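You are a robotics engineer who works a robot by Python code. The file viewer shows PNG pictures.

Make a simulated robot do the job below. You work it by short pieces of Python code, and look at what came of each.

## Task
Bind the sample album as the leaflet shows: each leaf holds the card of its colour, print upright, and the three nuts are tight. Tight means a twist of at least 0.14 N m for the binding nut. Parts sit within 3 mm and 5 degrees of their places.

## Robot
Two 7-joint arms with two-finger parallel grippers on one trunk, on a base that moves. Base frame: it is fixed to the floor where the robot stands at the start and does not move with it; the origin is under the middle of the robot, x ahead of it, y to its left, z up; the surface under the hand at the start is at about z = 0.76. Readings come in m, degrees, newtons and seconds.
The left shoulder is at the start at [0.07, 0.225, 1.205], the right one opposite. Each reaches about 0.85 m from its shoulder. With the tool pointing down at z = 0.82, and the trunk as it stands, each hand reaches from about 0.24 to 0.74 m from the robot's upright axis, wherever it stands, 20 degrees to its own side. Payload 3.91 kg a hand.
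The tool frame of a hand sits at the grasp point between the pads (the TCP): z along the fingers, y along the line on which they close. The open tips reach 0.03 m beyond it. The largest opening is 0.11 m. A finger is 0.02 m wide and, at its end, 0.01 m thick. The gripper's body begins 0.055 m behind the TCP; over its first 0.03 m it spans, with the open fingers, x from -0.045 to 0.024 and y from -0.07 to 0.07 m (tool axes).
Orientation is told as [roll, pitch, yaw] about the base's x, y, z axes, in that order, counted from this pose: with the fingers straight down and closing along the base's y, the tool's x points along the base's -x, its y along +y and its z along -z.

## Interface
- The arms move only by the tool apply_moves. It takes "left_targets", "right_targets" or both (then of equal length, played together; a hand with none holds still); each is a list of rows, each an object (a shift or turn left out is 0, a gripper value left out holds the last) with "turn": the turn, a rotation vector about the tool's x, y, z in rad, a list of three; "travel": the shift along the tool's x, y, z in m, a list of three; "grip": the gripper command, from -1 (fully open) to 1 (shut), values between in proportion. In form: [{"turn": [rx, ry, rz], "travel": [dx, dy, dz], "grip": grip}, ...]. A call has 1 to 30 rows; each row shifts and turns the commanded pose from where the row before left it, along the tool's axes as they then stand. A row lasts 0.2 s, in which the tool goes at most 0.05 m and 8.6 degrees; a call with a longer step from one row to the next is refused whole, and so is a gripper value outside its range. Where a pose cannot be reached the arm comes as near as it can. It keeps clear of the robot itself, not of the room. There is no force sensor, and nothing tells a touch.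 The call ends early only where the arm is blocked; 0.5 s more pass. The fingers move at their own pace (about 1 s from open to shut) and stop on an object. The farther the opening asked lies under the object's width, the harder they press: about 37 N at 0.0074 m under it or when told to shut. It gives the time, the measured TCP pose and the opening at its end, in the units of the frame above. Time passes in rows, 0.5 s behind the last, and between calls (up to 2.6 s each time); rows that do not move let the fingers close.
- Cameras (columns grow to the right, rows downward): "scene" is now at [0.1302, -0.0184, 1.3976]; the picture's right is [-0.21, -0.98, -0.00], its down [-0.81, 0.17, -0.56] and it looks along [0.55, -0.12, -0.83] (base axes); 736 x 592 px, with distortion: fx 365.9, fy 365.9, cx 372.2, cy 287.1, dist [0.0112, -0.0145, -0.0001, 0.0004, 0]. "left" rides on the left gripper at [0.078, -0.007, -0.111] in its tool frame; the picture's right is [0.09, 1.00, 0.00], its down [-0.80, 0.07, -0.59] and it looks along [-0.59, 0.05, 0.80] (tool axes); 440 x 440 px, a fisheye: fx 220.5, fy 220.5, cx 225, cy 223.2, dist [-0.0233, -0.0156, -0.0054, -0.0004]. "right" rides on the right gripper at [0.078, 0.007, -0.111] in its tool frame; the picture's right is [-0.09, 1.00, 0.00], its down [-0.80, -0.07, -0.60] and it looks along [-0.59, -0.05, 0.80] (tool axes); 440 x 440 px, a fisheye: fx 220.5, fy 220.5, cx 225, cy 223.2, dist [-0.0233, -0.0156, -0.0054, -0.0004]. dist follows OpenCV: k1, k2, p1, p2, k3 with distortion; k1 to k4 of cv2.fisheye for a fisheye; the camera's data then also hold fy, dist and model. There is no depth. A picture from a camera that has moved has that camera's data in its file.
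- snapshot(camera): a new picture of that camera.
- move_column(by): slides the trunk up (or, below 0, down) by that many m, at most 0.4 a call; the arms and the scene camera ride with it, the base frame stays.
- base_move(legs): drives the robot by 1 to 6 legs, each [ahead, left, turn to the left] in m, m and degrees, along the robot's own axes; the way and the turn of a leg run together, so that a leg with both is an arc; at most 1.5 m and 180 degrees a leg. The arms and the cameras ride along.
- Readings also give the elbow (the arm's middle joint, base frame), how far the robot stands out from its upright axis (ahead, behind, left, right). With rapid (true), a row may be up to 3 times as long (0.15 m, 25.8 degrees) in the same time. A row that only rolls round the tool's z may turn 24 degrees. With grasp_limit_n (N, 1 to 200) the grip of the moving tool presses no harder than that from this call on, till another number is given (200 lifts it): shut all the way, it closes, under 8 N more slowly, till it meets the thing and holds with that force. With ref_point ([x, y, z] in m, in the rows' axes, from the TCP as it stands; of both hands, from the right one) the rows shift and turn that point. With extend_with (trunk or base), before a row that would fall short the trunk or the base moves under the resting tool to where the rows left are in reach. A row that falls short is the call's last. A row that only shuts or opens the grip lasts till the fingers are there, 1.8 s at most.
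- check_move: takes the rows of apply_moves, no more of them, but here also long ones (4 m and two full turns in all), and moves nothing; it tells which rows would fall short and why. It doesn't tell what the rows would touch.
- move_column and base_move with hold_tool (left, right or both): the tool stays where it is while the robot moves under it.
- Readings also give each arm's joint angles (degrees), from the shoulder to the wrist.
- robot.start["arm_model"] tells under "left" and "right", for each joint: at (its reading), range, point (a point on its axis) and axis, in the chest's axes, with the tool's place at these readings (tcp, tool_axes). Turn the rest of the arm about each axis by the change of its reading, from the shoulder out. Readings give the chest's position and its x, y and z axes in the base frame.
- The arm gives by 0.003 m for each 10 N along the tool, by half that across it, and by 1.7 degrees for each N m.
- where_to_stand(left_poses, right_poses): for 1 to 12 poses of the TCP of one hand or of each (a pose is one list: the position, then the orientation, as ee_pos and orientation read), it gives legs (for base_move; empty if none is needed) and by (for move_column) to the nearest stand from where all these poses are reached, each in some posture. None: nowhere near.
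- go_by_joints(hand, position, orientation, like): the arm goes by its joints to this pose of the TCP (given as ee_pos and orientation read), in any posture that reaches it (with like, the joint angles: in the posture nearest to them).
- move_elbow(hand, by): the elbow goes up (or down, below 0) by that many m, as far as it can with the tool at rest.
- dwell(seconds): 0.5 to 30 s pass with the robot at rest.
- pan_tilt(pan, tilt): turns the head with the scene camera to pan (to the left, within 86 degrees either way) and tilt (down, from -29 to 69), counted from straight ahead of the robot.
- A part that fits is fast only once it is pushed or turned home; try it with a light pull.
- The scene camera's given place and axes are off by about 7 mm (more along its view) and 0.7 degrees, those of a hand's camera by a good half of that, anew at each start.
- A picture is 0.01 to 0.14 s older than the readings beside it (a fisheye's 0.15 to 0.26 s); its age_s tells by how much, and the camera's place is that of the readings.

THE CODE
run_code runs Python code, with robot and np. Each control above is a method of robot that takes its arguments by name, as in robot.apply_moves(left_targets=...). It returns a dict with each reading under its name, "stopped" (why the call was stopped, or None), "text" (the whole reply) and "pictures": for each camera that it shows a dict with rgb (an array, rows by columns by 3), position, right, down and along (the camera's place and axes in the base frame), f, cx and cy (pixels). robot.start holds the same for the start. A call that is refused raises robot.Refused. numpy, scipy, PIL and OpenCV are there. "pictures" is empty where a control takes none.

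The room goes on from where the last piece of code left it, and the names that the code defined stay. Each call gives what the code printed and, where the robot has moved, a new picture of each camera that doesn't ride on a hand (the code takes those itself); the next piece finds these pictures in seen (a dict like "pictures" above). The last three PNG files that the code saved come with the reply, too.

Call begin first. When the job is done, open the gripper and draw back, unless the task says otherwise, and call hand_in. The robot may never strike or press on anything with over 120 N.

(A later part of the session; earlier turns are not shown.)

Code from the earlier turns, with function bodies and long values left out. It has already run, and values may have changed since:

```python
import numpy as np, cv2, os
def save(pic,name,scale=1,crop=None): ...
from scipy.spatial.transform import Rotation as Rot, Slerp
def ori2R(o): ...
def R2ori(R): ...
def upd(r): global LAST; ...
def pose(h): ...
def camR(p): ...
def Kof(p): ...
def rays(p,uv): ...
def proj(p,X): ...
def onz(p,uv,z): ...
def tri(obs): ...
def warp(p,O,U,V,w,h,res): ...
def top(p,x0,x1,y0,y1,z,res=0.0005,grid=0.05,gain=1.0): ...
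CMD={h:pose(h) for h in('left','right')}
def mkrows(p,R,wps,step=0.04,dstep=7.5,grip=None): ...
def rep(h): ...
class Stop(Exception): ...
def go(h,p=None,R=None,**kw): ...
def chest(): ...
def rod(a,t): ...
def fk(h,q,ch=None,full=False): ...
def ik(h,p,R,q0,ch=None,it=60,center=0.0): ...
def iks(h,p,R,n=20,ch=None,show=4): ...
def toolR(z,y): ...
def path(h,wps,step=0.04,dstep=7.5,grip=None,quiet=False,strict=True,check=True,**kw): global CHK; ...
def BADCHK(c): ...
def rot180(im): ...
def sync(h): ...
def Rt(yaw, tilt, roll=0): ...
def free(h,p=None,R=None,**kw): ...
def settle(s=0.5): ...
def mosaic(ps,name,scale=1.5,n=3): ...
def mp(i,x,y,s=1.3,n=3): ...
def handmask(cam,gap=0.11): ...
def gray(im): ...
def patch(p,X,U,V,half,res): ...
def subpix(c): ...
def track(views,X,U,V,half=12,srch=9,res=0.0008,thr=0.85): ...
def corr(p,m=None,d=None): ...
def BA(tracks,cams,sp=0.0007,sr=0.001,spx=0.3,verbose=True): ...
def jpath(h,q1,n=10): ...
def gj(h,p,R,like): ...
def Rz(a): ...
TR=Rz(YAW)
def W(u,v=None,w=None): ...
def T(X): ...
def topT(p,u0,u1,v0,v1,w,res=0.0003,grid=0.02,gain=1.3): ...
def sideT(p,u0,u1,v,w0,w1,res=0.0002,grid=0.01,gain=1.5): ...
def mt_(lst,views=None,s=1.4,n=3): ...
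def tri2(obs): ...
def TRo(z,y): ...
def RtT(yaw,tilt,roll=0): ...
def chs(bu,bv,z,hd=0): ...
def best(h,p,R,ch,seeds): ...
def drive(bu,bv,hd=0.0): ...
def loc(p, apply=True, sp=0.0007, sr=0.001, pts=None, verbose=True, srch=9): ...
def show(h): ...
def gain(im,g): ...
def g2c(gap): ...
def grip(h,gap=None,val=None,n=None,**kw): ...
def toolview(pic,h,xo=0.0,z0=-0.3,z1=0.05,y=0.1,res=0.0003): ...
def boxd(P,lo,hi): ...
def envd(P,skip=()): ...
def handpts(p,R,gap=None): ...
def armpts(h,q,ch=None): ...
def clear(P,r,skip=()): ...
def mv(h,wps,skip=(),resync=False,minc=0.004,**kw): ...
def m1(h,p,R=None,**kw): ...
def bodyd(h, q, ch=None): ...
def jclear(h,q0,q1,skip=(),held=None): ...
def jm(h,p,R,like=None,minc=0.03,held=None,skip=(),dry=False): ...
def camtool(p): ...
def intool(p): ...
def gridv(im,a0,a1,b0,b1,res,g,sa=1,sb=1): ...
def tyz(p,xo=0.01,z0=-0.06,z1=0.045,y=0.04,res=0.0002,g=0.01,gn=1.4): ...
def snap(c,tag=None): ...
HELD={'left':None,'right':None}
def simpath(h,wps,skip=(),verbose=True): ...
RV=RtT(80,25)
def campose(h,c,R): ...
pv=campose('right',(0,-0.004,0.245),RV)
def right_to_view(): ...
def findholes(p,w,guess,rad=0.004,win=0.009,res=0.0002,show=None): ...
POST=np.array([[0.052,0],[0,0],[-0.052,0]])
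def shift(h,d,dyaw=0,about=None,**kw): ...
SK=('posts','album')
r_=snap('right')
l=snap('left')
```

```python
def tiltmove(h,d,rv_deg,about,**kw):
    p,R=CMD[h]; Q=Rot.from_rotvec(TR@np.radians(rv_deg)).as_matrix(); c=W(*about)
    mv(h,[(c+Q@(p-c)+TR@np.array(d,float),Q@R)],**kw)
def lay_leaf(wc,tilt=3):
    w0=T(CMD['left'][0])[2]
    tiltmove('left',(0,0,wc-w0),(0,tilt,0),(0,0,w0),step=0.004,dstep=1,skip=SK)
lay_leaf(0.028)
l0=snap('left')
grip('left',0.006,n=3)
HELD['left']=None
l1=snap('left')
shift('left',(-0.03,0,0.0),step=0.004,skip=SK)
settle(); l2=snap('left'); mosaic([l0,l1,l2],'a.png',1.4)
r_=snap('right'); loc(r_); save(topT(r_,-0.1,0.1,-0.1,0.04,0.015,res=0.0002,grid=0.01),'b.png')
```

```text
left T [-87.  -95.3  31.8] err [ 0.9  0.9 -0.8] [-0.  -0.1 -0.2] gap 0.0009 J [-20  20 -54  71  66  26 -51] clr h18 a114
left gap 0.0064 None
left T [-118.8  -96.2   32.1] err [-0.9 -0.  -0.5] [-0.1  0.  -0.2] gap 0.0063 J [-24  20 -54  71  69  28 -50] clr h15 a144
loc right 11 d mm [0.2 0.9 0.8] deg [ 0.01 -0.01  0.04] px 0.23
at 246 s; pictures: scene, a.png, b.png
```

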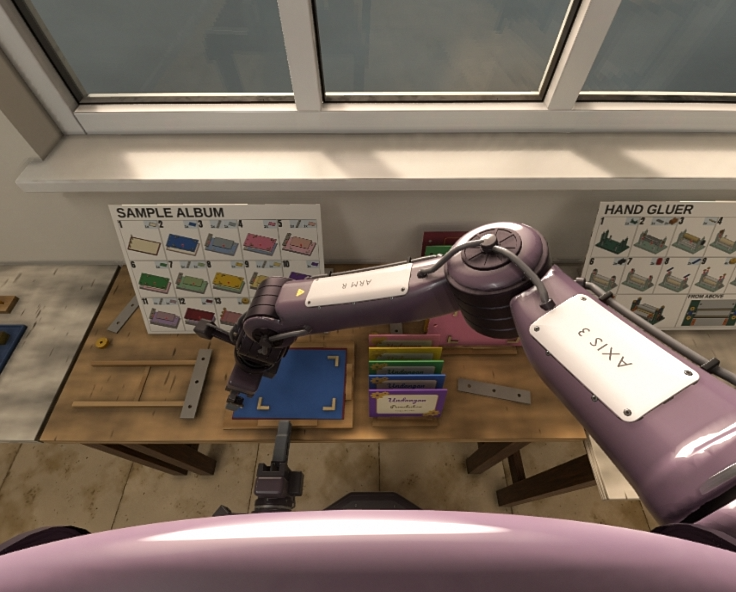

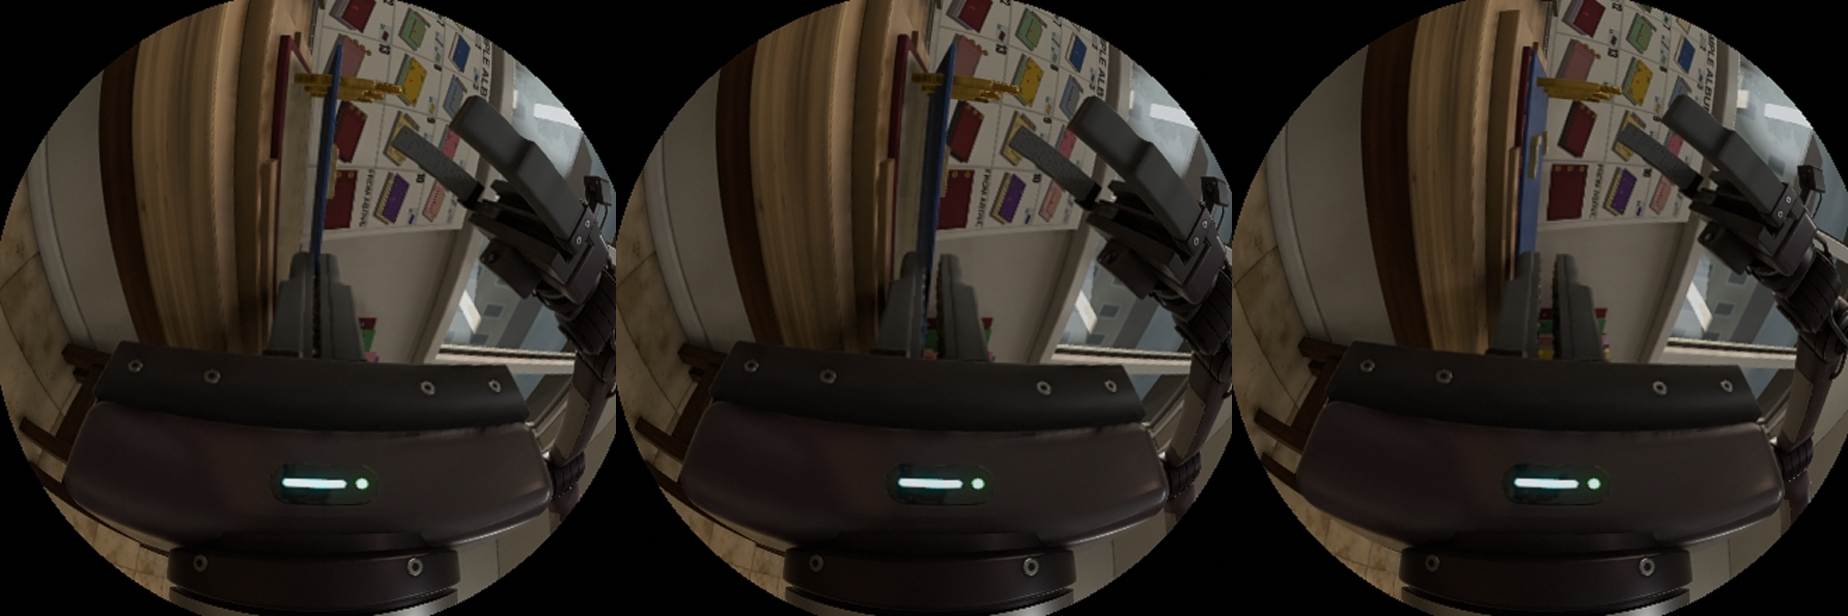

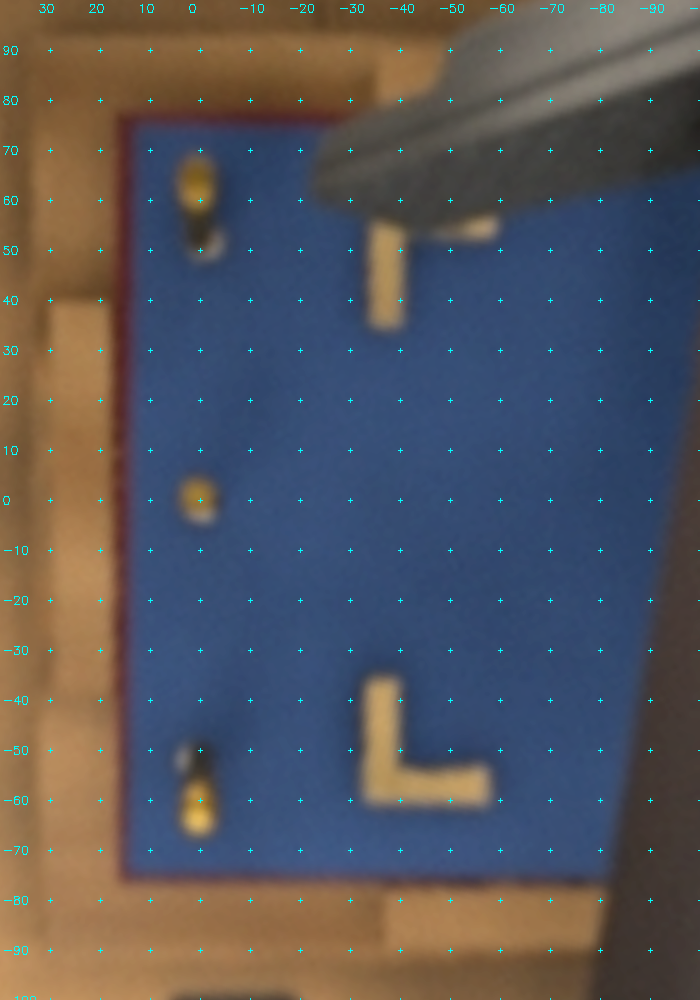

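```python
mv('right',[(W(-0.02,-0.10,0.20),RV),(W(-0.03,-0.38,0.27),RtT(20,10,0))],minc=0.02)
shift('left',(-0.01,0,0.13),step=0.03,skip=SK)
grip('left',0.11)
jm('left',(-0.02,-0.08,0.20),RtT(0,20,0),like=[85,55,-115,115,-50,-20,-40])
m1('left',(-0.035,-0.095,0.10),RtT(0,15,0)); settle()
l=snap('left'); loc(l); save(l,'a.png',2); save(topT(l,-0.1,0.1,-0.23,0.04,0.015,res=0.0002,grid=0.01),'b.png')
```

```text
right T [ -31.4 -381.   268.2] err [-1.4 -1.  -1.8] [ 0.1 -0.1  0. ] gap 0.1096 J [  99   41 -107  128  -73  -11  -24] clr h42 a273
left T [-128.3  -96.6  162.4] err [-0.4 -0.4 -0.2] [-0.  -0.  -0.2] gap 0.0063 J [-33  37 -57 108  70  19 -68] clr h35 a212
left gap 0.1102 None
  rejected to [  83   55 -108  127  -64  -36  -25] hand 15 cards arm 128 cards body 27 other 9
Traceback (most recent call last):
  File "code45", line 5, in <module>
    jm('left',(-0.02,-0.08,0.20),RtT(0,20,0),like=[85,55,-115,115,-50,-20,-40])
    ~~^^^^^^^^^^^^^^^^^^^^^^^^^^^^^^^^^^^^^^^^^^^^^^^^^^^^^^^^^^^^^^^^^^^^^^^^^
  File "code30", line 34, in jm
    raise Stop('no joint path')
Stop: no joint path
at 254 s; pictures: scene
```

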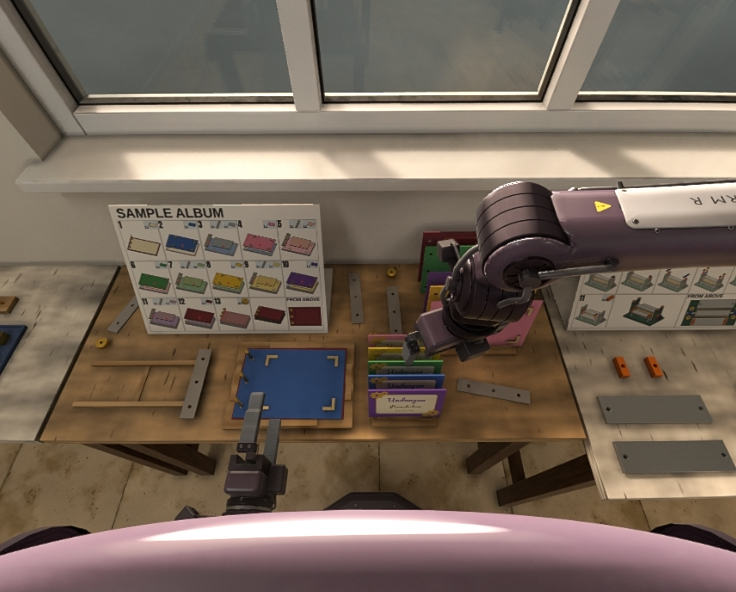

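```python
def left_front_to_down():
    mv('left',[(W(-0.06,-0.10,0.20),RtT(-55,80,-90)),(W(-0.03,-0.08,0.19),RtT(-50,25,-55))],minc=0.02,dstep=8)
left_front_to_down()
m1('left',(-0.035,-0.095,0.10),RtT(0,15,0)); settle()
l=snap('left'); loc(l); save(l,'a.png',2); save(topT(l,-0.1,0.1,-0.23,0.04,0.015,res=0.0002,grid=0.01),'b.png')
```

```text
left T [-29.8 -79.2 189.2] err [ 0.2  0.8 -0.8] [-0.   0.1  0.1] gap 0.1102 J [ 21  68 -44 126 -57 -25 -51] clr h82 a246
left T [-34.6 -94.6  98.9] err [ 0.4  0.4 -1.1] [-0.1  0.3 -0.2] gap 0.1102 J [ 25  49 -58 112 -65 -53 -56] clr h28 a182
loc: few 1
at 259 s; pictures: scene, a.png, b.png
```

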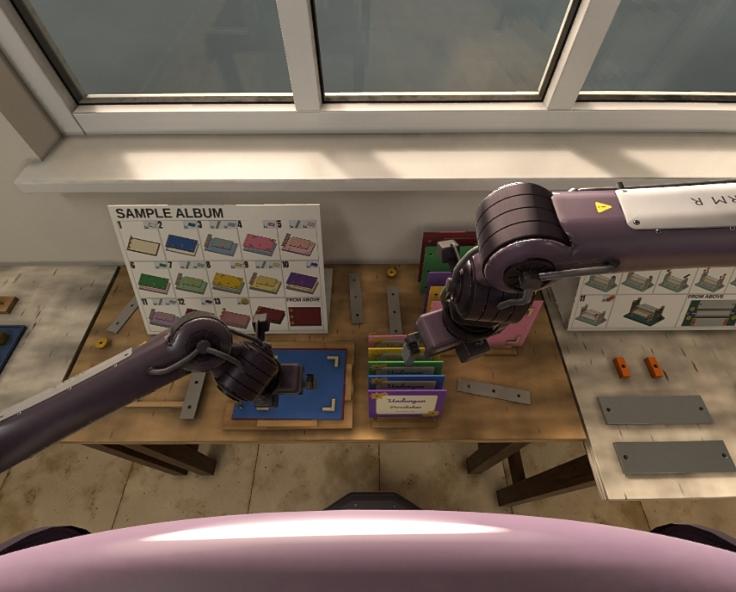

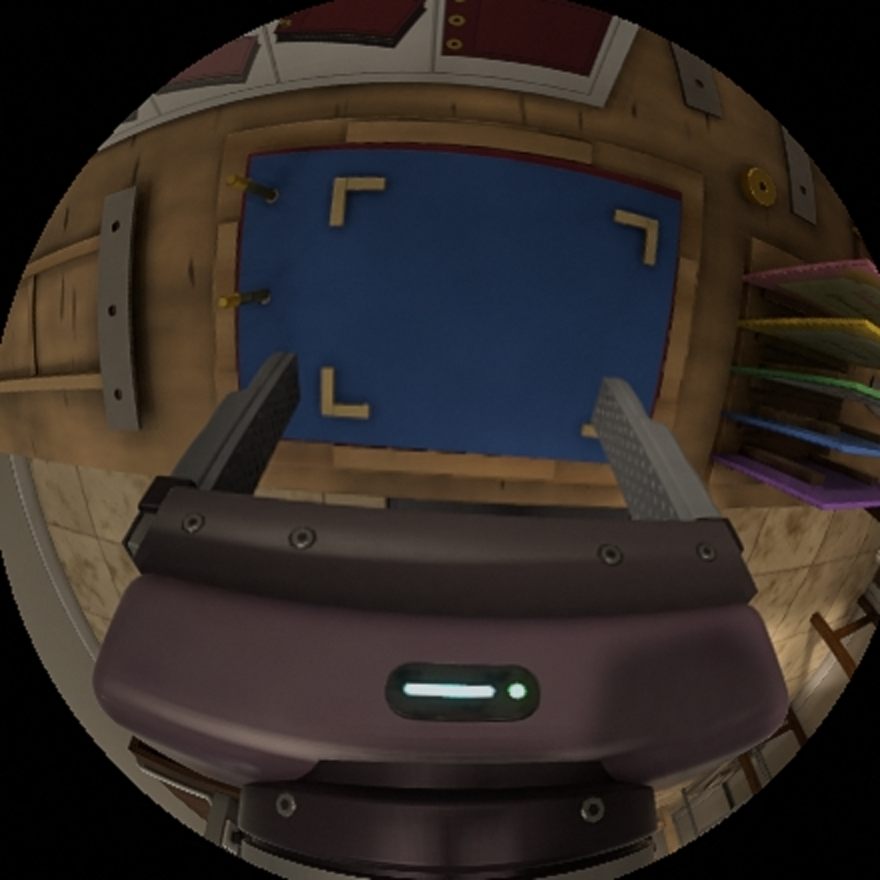

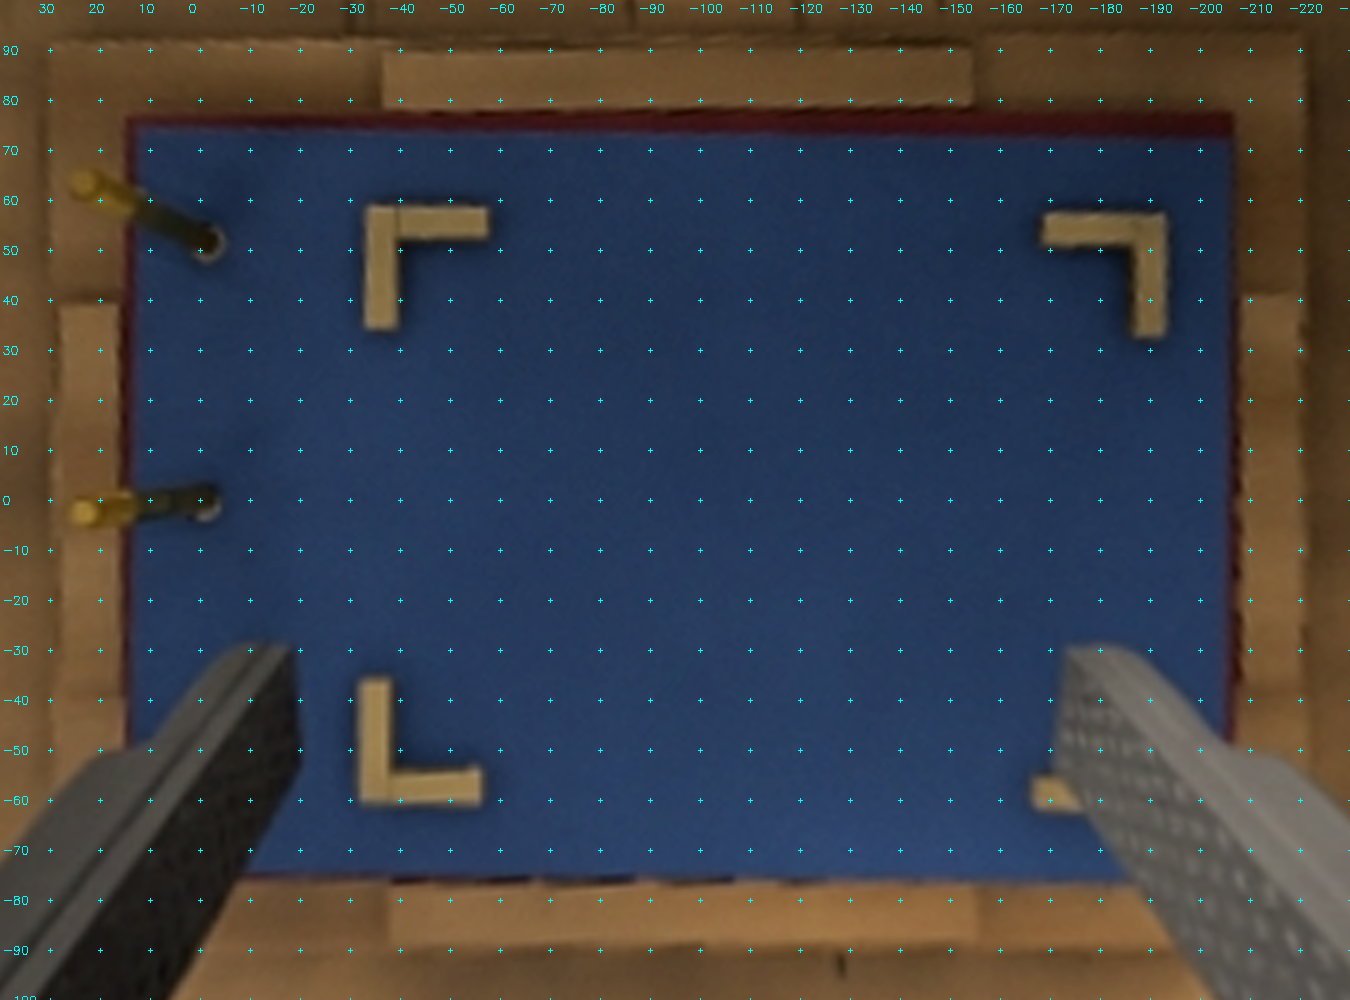

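```python
RD=RtT(0,0,0)
grip('left',0.05)
mv('left',[(W(-0.02,-0.05,0.14),RtT(0,8,0)),(W(-0.001,0.106,0.12),RD),(W(-0.001,0.106,0.07),RD)],step=0.03)
settle(); l=snap('left'); loc(l); save(l,'a.png',2); save(topT(l,-0.09,0.09,0.07,0.14,0.0156,res=0.00015,grid=0.01),'b.png')
hs=findholes(l,0.0156,POST+[-0.001,0.106],rad=0.0035,show='c.png'); print(hs*1e3)
print(T(l['tp'])*1e3)
```

```text
left gap 0.0497 None
left T [  0.3 106.3  68.8] err [ 1.3  0.3 -1.2] [-0.1 -0.1 -0.1] gap 0.0497 J [ 36  63 -62  88 -66 -21 -76] clr h38 a166
loc: few 1
[[ 50.1311 107.1674]
 [ -1.9313 106.9805]
 [-53.9048 106.5298]]
[ -0.4757 106.199   69.8786]
at 264 s; pictures: scene, a.png, b.png, c.png
```

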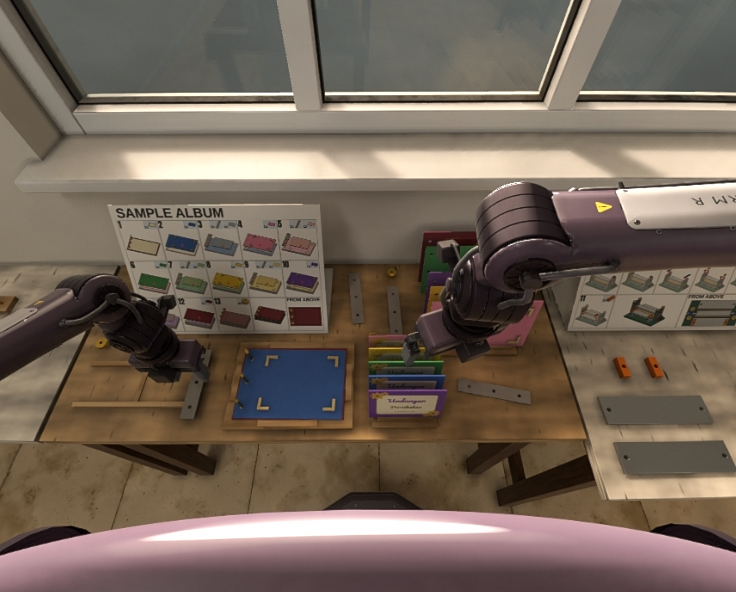

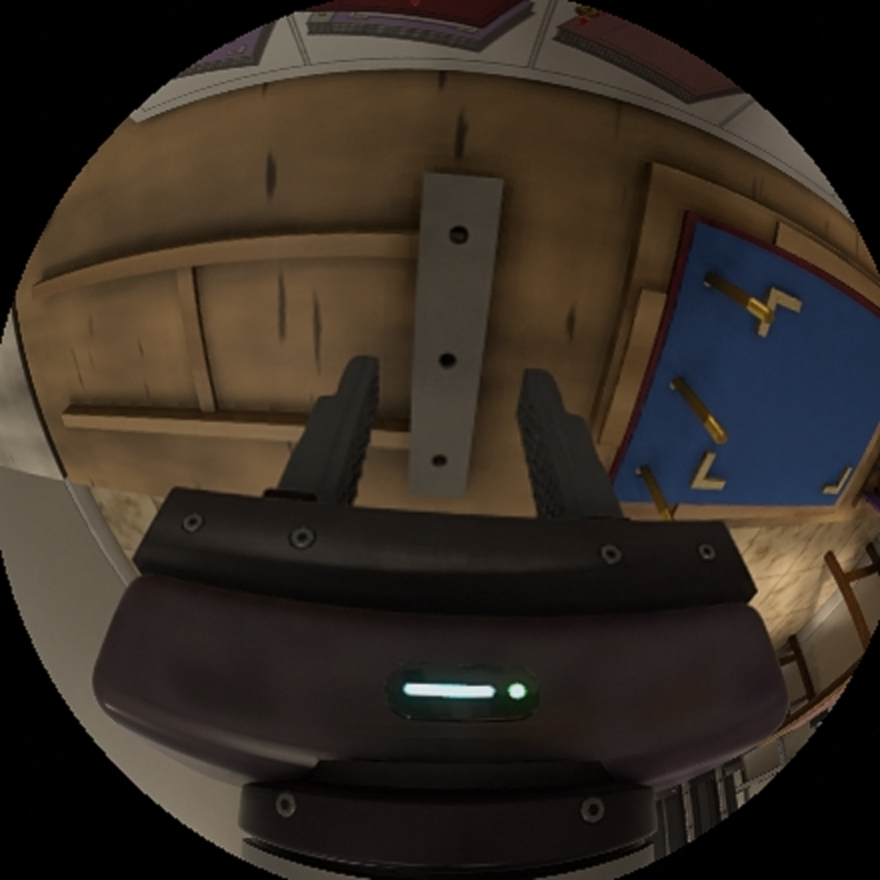

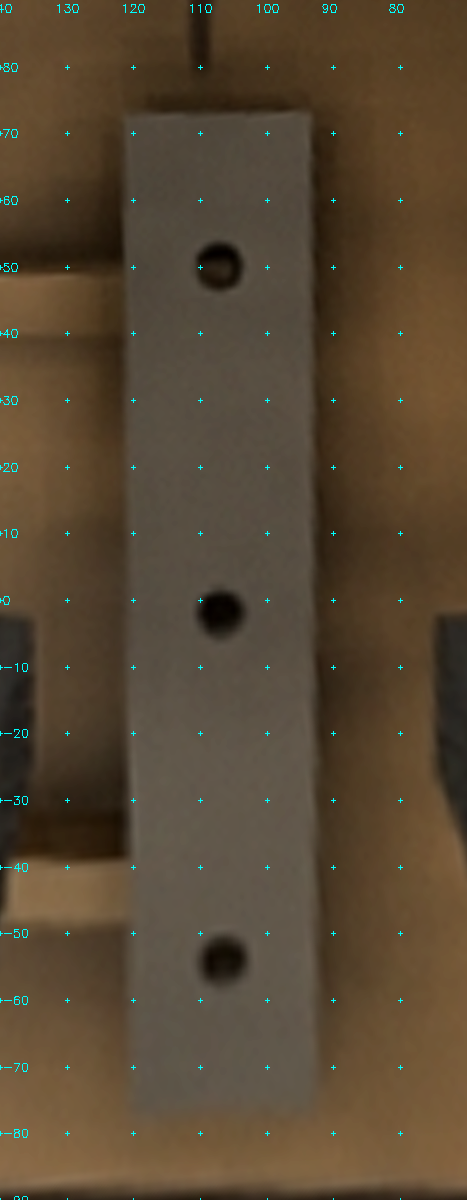

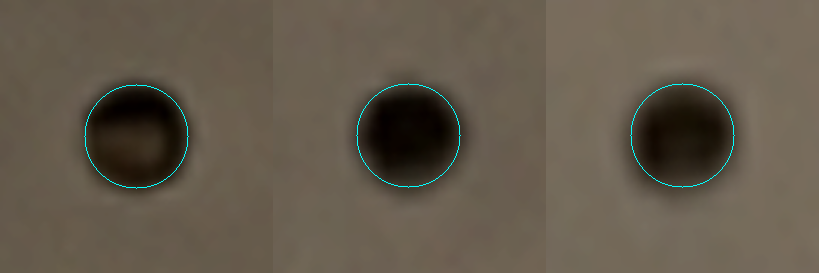

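```python
def holes_tool(p,z=0.0265,rad=0.00375,show=None,x0=0.0,xs=(0.052,0,-0.052)):
    # hole centres of a held strip in the tool frame
    q=intool(p); Q=TR@np.diag([1.,-1,-1]); o=W(0,0,0.1)
    q['position']=o+Q@q['position']; q['right'],q['down'],q['along']=(Q@camR(q)).T
    h=findholes(q,0.1-z,[(x+x0,0) for x in xs],rad=rad,show=show); return h*[1,-1]
m1('left',(-0.0015,0.1067,0.0420),RtT(0.35,0,0),step=0.01)
l0=snap('left')
grip('left',val=1,n=3)
shift('left',(0,0,0.04),step=0.01)
l=snap('left'); mosaic([l0,l],'a.png',1.8,2)
for z in(0.025,0.0265,0.028): print(z,holes_tool(l,z,show='c.png')*1e3)
```

```text
left T [  0.  105.   40.4] err [ 1.5 -1.7 -1.6] [-0.2 -0.   0.2] gap 0.0497 J [ 34  60 -63  83 -62 -21 -79] clr h12 a142
left gap 0.0268 None
left T [ -1.6 107.4  80.9] err [-0.1  0.7 -1.1] [-0.   0.2  0.2] gap 0.0268 J [ 36  64 -61  89 -68 -20 -75] clr h32 a177
0.025 [[ 51.5464   0.0842]
 [ -0.1277   0.1255]
 [-51.56    -0.0557]]
0.0265 [[ 51.2617   0.1512]
 [ -0.9901   0.2125]
 [-53.0488  -0.0111]]
0.028 [[ 50.9823   0.2181]
 [ -1.8793   0.2169]
 [-54.5439   0.0345]]
at 268 s; pictures: scene, a.png, c.png
```

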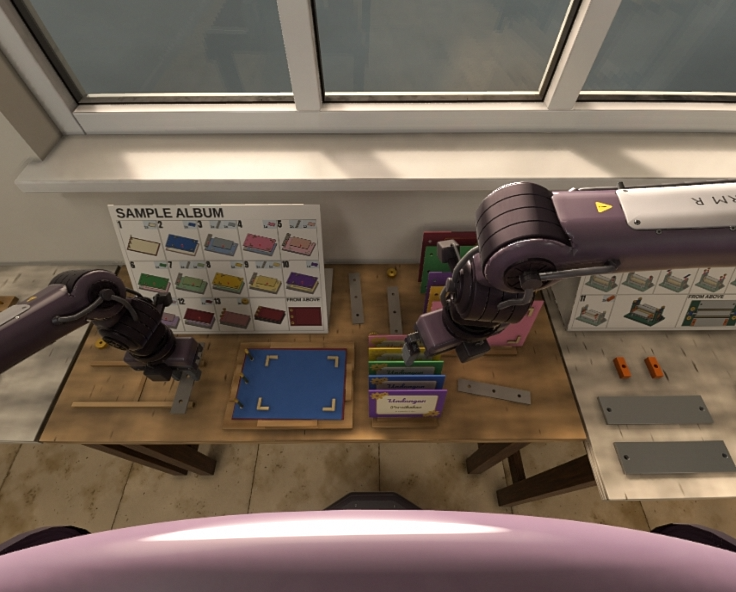

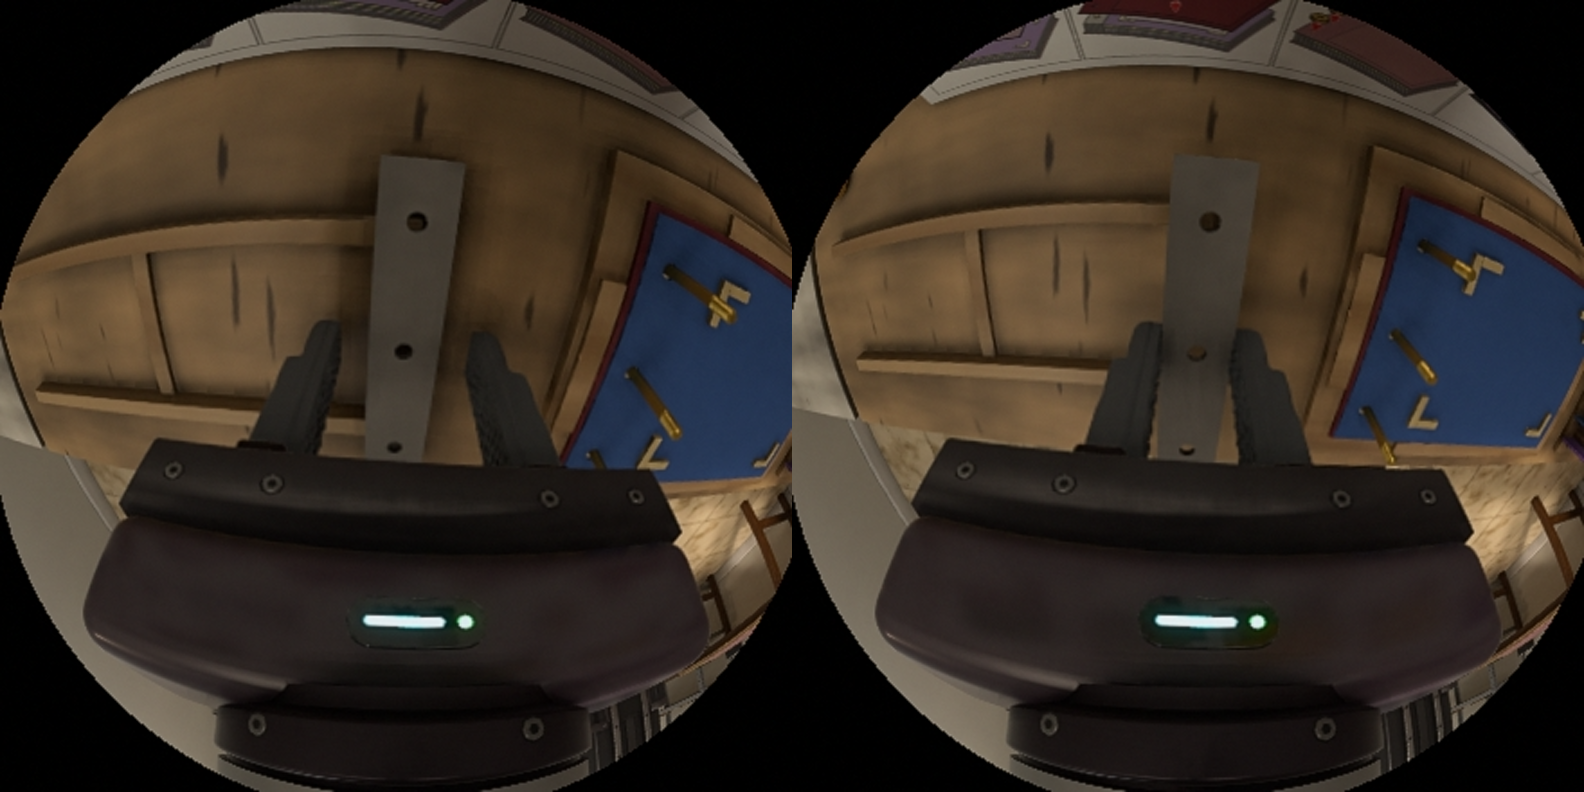

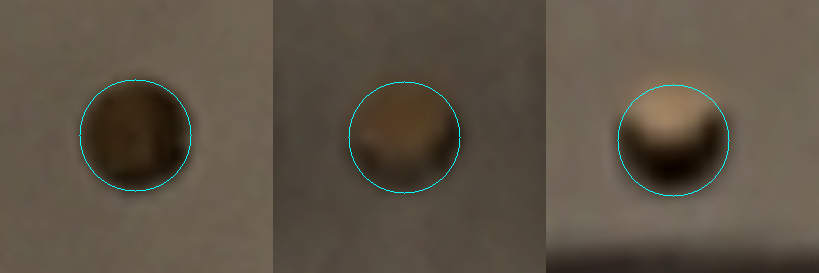

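```python
mv('left',[(W(0.0,0.09,0.105),RD),(W(0.001,0.0002,0.105),RD)],step=0.02,skip=SK)
m1('left',(0.001,0.0002,0.0935),RD,step=0.005,skip=SK); settle()
l=snap('left'); print(T(l['tp'])*1e3); save(l,'a.png',4,(150,80,300,270)); print(holes_tool(l,0.0261,show='c.png')*1e3)
save(topT(l,-0.1,0.1,-0.05,0.04,0.060,res=0.00015,grid=0.01),'b.png')
```

```text
left T [  0.9  -0.  105. ] err [-0.1 -0.2  0. ] [-0.1  0.2  0. ] gap 0.0268 J [ 44  55 -67  98 -76 -27 -56] clr h63 a177
left T [ 0.2 -1.2 93.2] err [-0.8 -1.4 -0.3] [-0.   0.2  0. ] gap 0.0268 J [ 43  54 -68  96 -74 -27 -58] clr h63 a164
[ 0.9194 -0.723  93.9186]
[[ 51.4278   0.1734]
 [ -0.4376   0.1375]
 [-52.9871  -0.1119]]
at 272 s; pictures: scene, a.png, c.png, b.png
```

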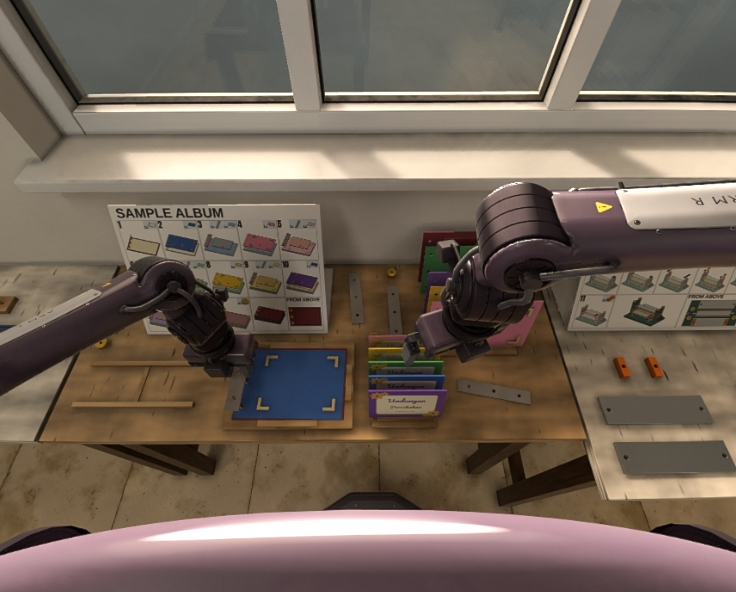

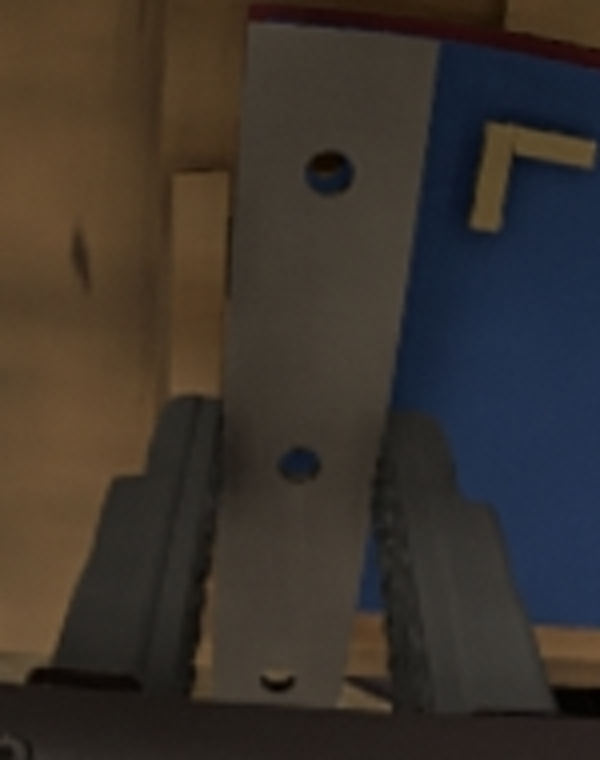

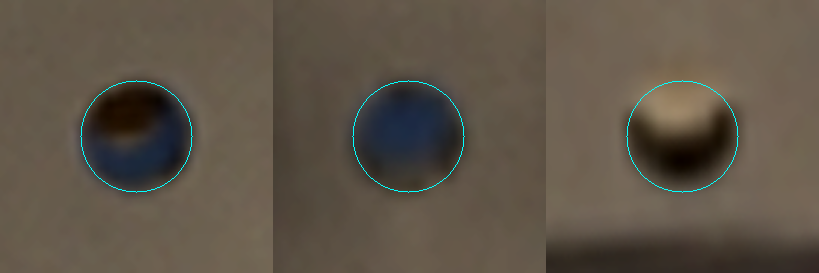

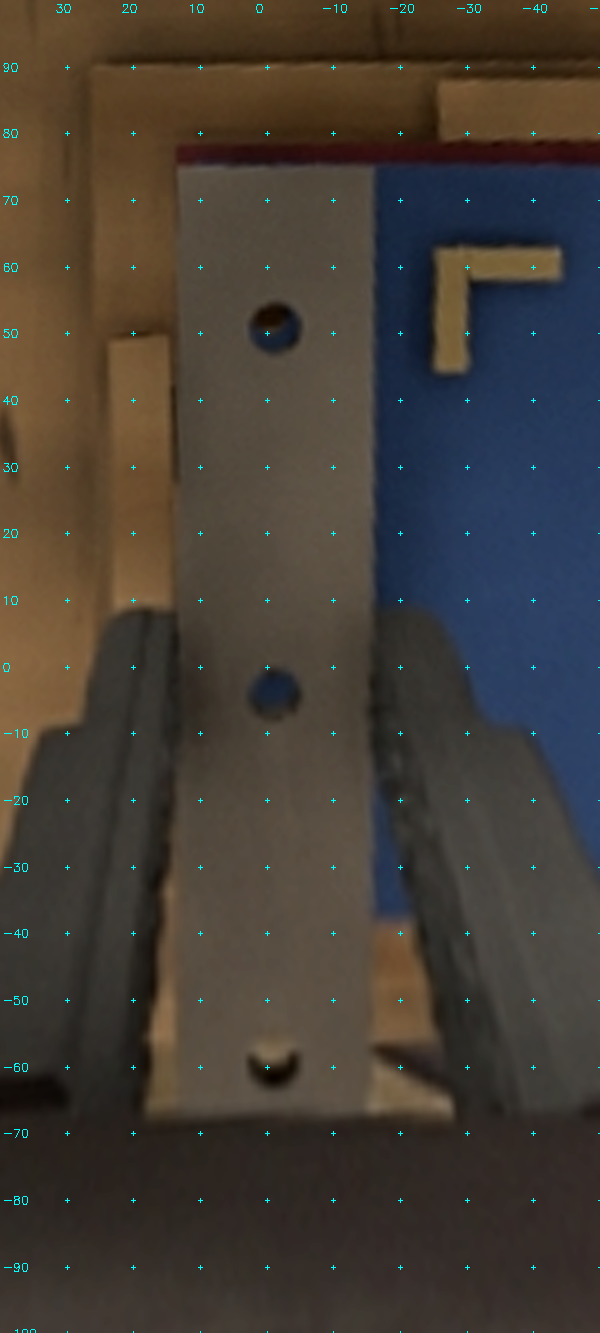

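```python
shift('left',(0.0005,0.0003,0),skip=SK)
shift('left',(0,0,-0.009),step=0.002,skip=SK)
l=snap('left'); print(T(l['tp'])*1e3); save(l,'a.png',4,(150,80,300,270)); print(holes_tool(l,0.0261,show='c.png')*1e3)
```

```text
left T [ 1.8 -0.2 93. ] err [ 0.3 -0.7 -0.5] [-0.1  0.2  0. ] gap 0.0268 J [ 43  54 -68  96 -74 -27 -58] clr h63 a164
left T [ 2.3 -0.6 84.5] err [ 0.8 -1.1  0. ] [-0.1  0.2  0. ] gap 0.0268 J [ 42  54 -68  94 -73 -28 -59] clr h54 a156
[ 2.1107 -0.0065 84.5819]
[[ 51.4      0.2037]
 [ -0.5805   0.3635]
 [-52.8416  -0.0074]]
at 274 s; pictures: scene, a.png, c.png
```

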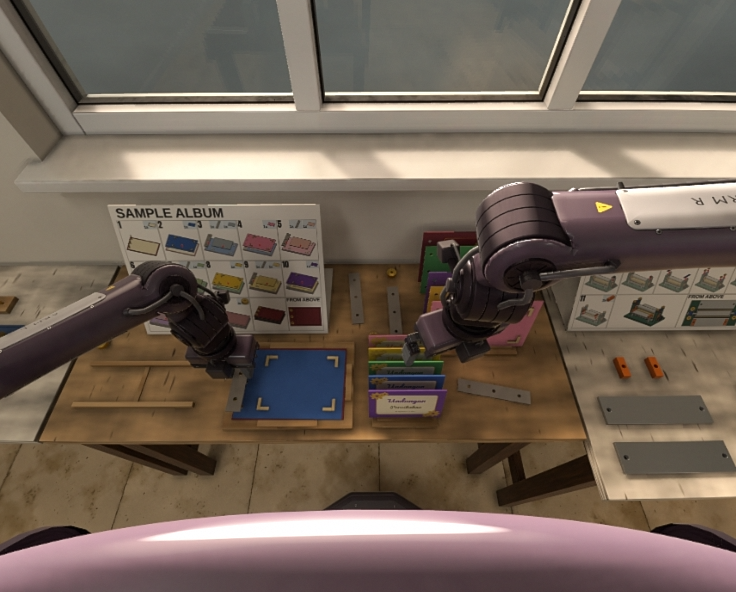

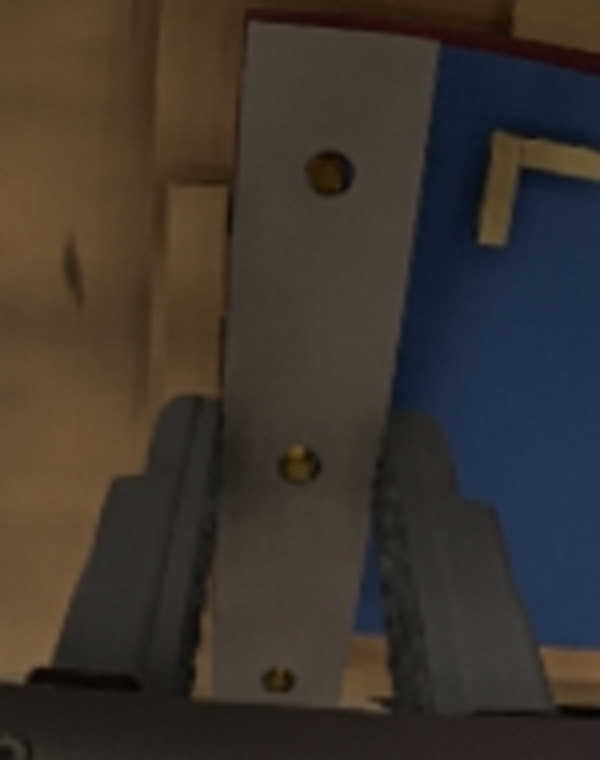

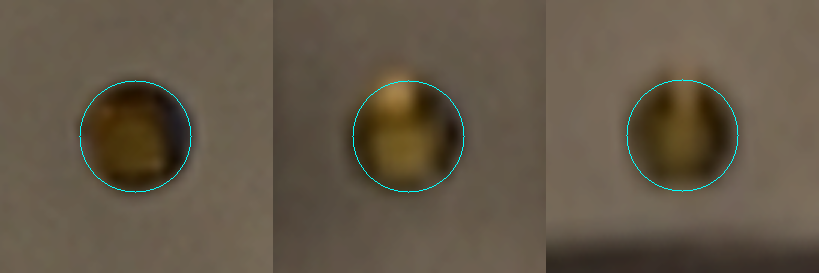

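```python
shift('left',(-0.0003,0.0002,0.0462-T(CMD['left'][0])[2]),step=0.005,skip=SK)
l0=snap('left'); print(holes_tool(l0,0.0261)*1e3)
grip('left',0.036,n=2)
shift('left',(0,0,0.065),step=0.015,skip=SK)
l=snap('left'); mosaic([l0,l],'a.png',1.8,2)
save(topT(l,-0.1,0.1,-0.12,0.04,0.019,res=0.0002,grid=0.01),'b.png')
```

```text
left T [ 1.   0.8 45.1] err [-0.2  0.1 -1.1] [-0.   0.2  0. ] gap 0.0268 J [ 40  51 -70  89 -66 -28 -64] clr h16 a117
[[ 44.8539  -3.2063]
 [ -0.2056   2.9652]
 [-52.      -0.    ]]
left gap 0.0358 None
left T [  1.5  -0.6 110.5] err [ 0.3 -1.3 -0.7] [-0.1  0.2  0. ] gap 0.0358 J [ 46  55 -69  98 -76 -26 -55] clr h32 a182
at 278 s; pictures: scene, a.png, b.png
```

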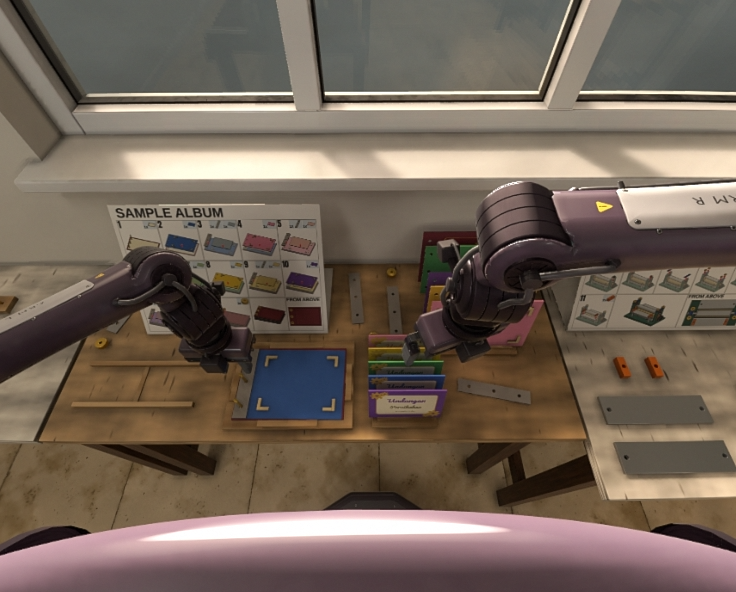

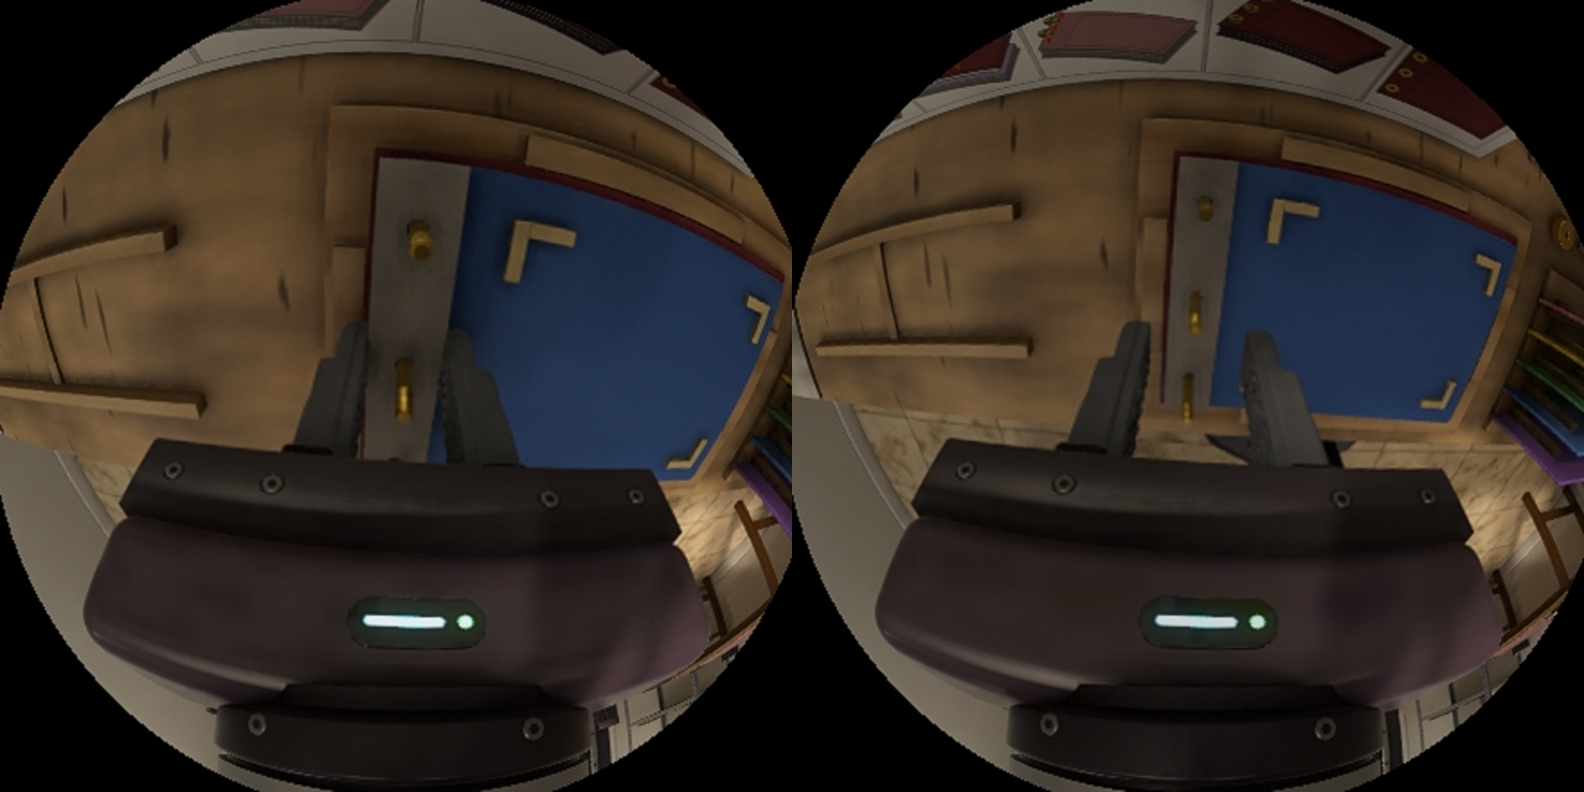

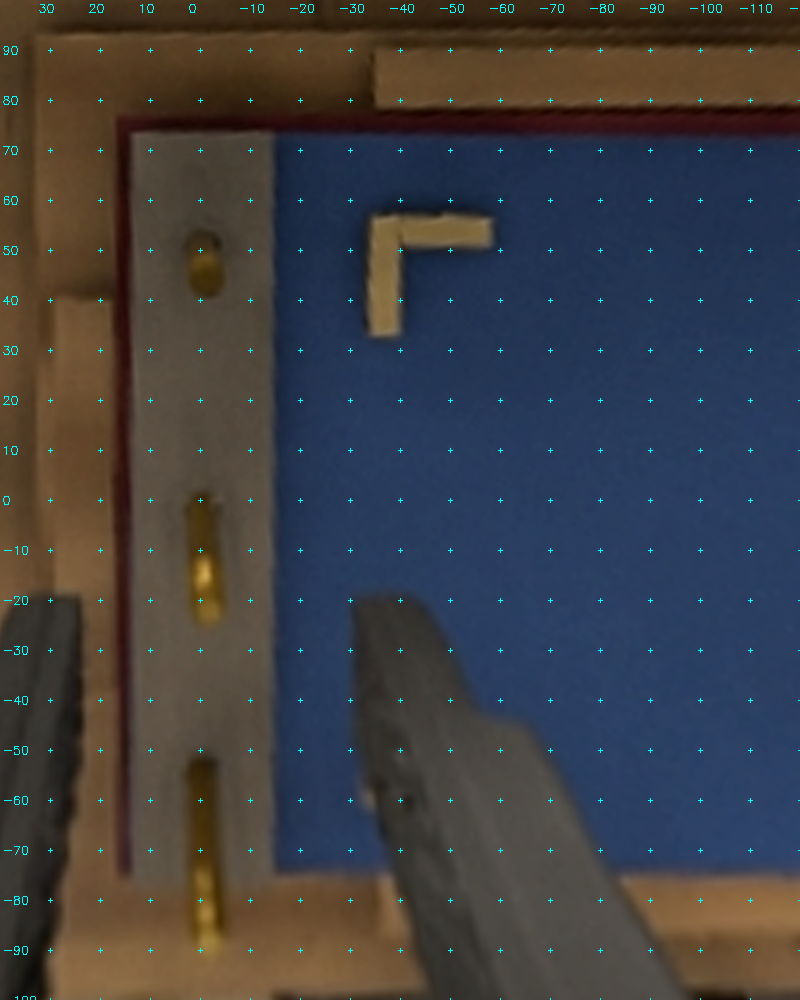

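```python
m1('left',(-0.02,-0.06,0.22),RD)
grip('left',0.11)
grip('right',0.015)
m1('right',(-0.014,-0.385,0.20),RtT(0,-10,90))
m1('right',(-0.018,-0.385,0.155),RtT(0,-10,90),step=0.02); settle()
r_=snap('right'); save(gain(r_['rgb'],1.3),'a.png',2)
save(topT(r_,-0.08,0.09,-0.43,-0.28,0.107,res=0.0002,grid=0.01),'b.png'); print(T(r_['tp'])*1e3)
```

```text
left T [-20.1 -60.3 221.1] err [-0.1 -0.3  1.1] [ 0.  -0.   0.1] gap 0.0358 J [ 76  54 -89 117 -84 -13 -28] clr h36 a276
left gap 0.1098 None
right gap 0.0152 None
right T [ -14.3 -384.9  199.8] err [-0.3  0.1 -0.2] [ 0.2  0.5 -0.2] gap 0.0152 J [  92   31 -114  104  -70    6   73] clr h60 a180
right T [ -18.7 -383.5  156.9] err [-0.7  1.5  1.9] [0.2 0.1 0. ] gap 0.0152 J [  87   29 -116  101  -66    2   70] clr h15 a139
[ -17.9005 -383.954   156.4188]
at 288 s; pictures: scene, a.png, b.png
```

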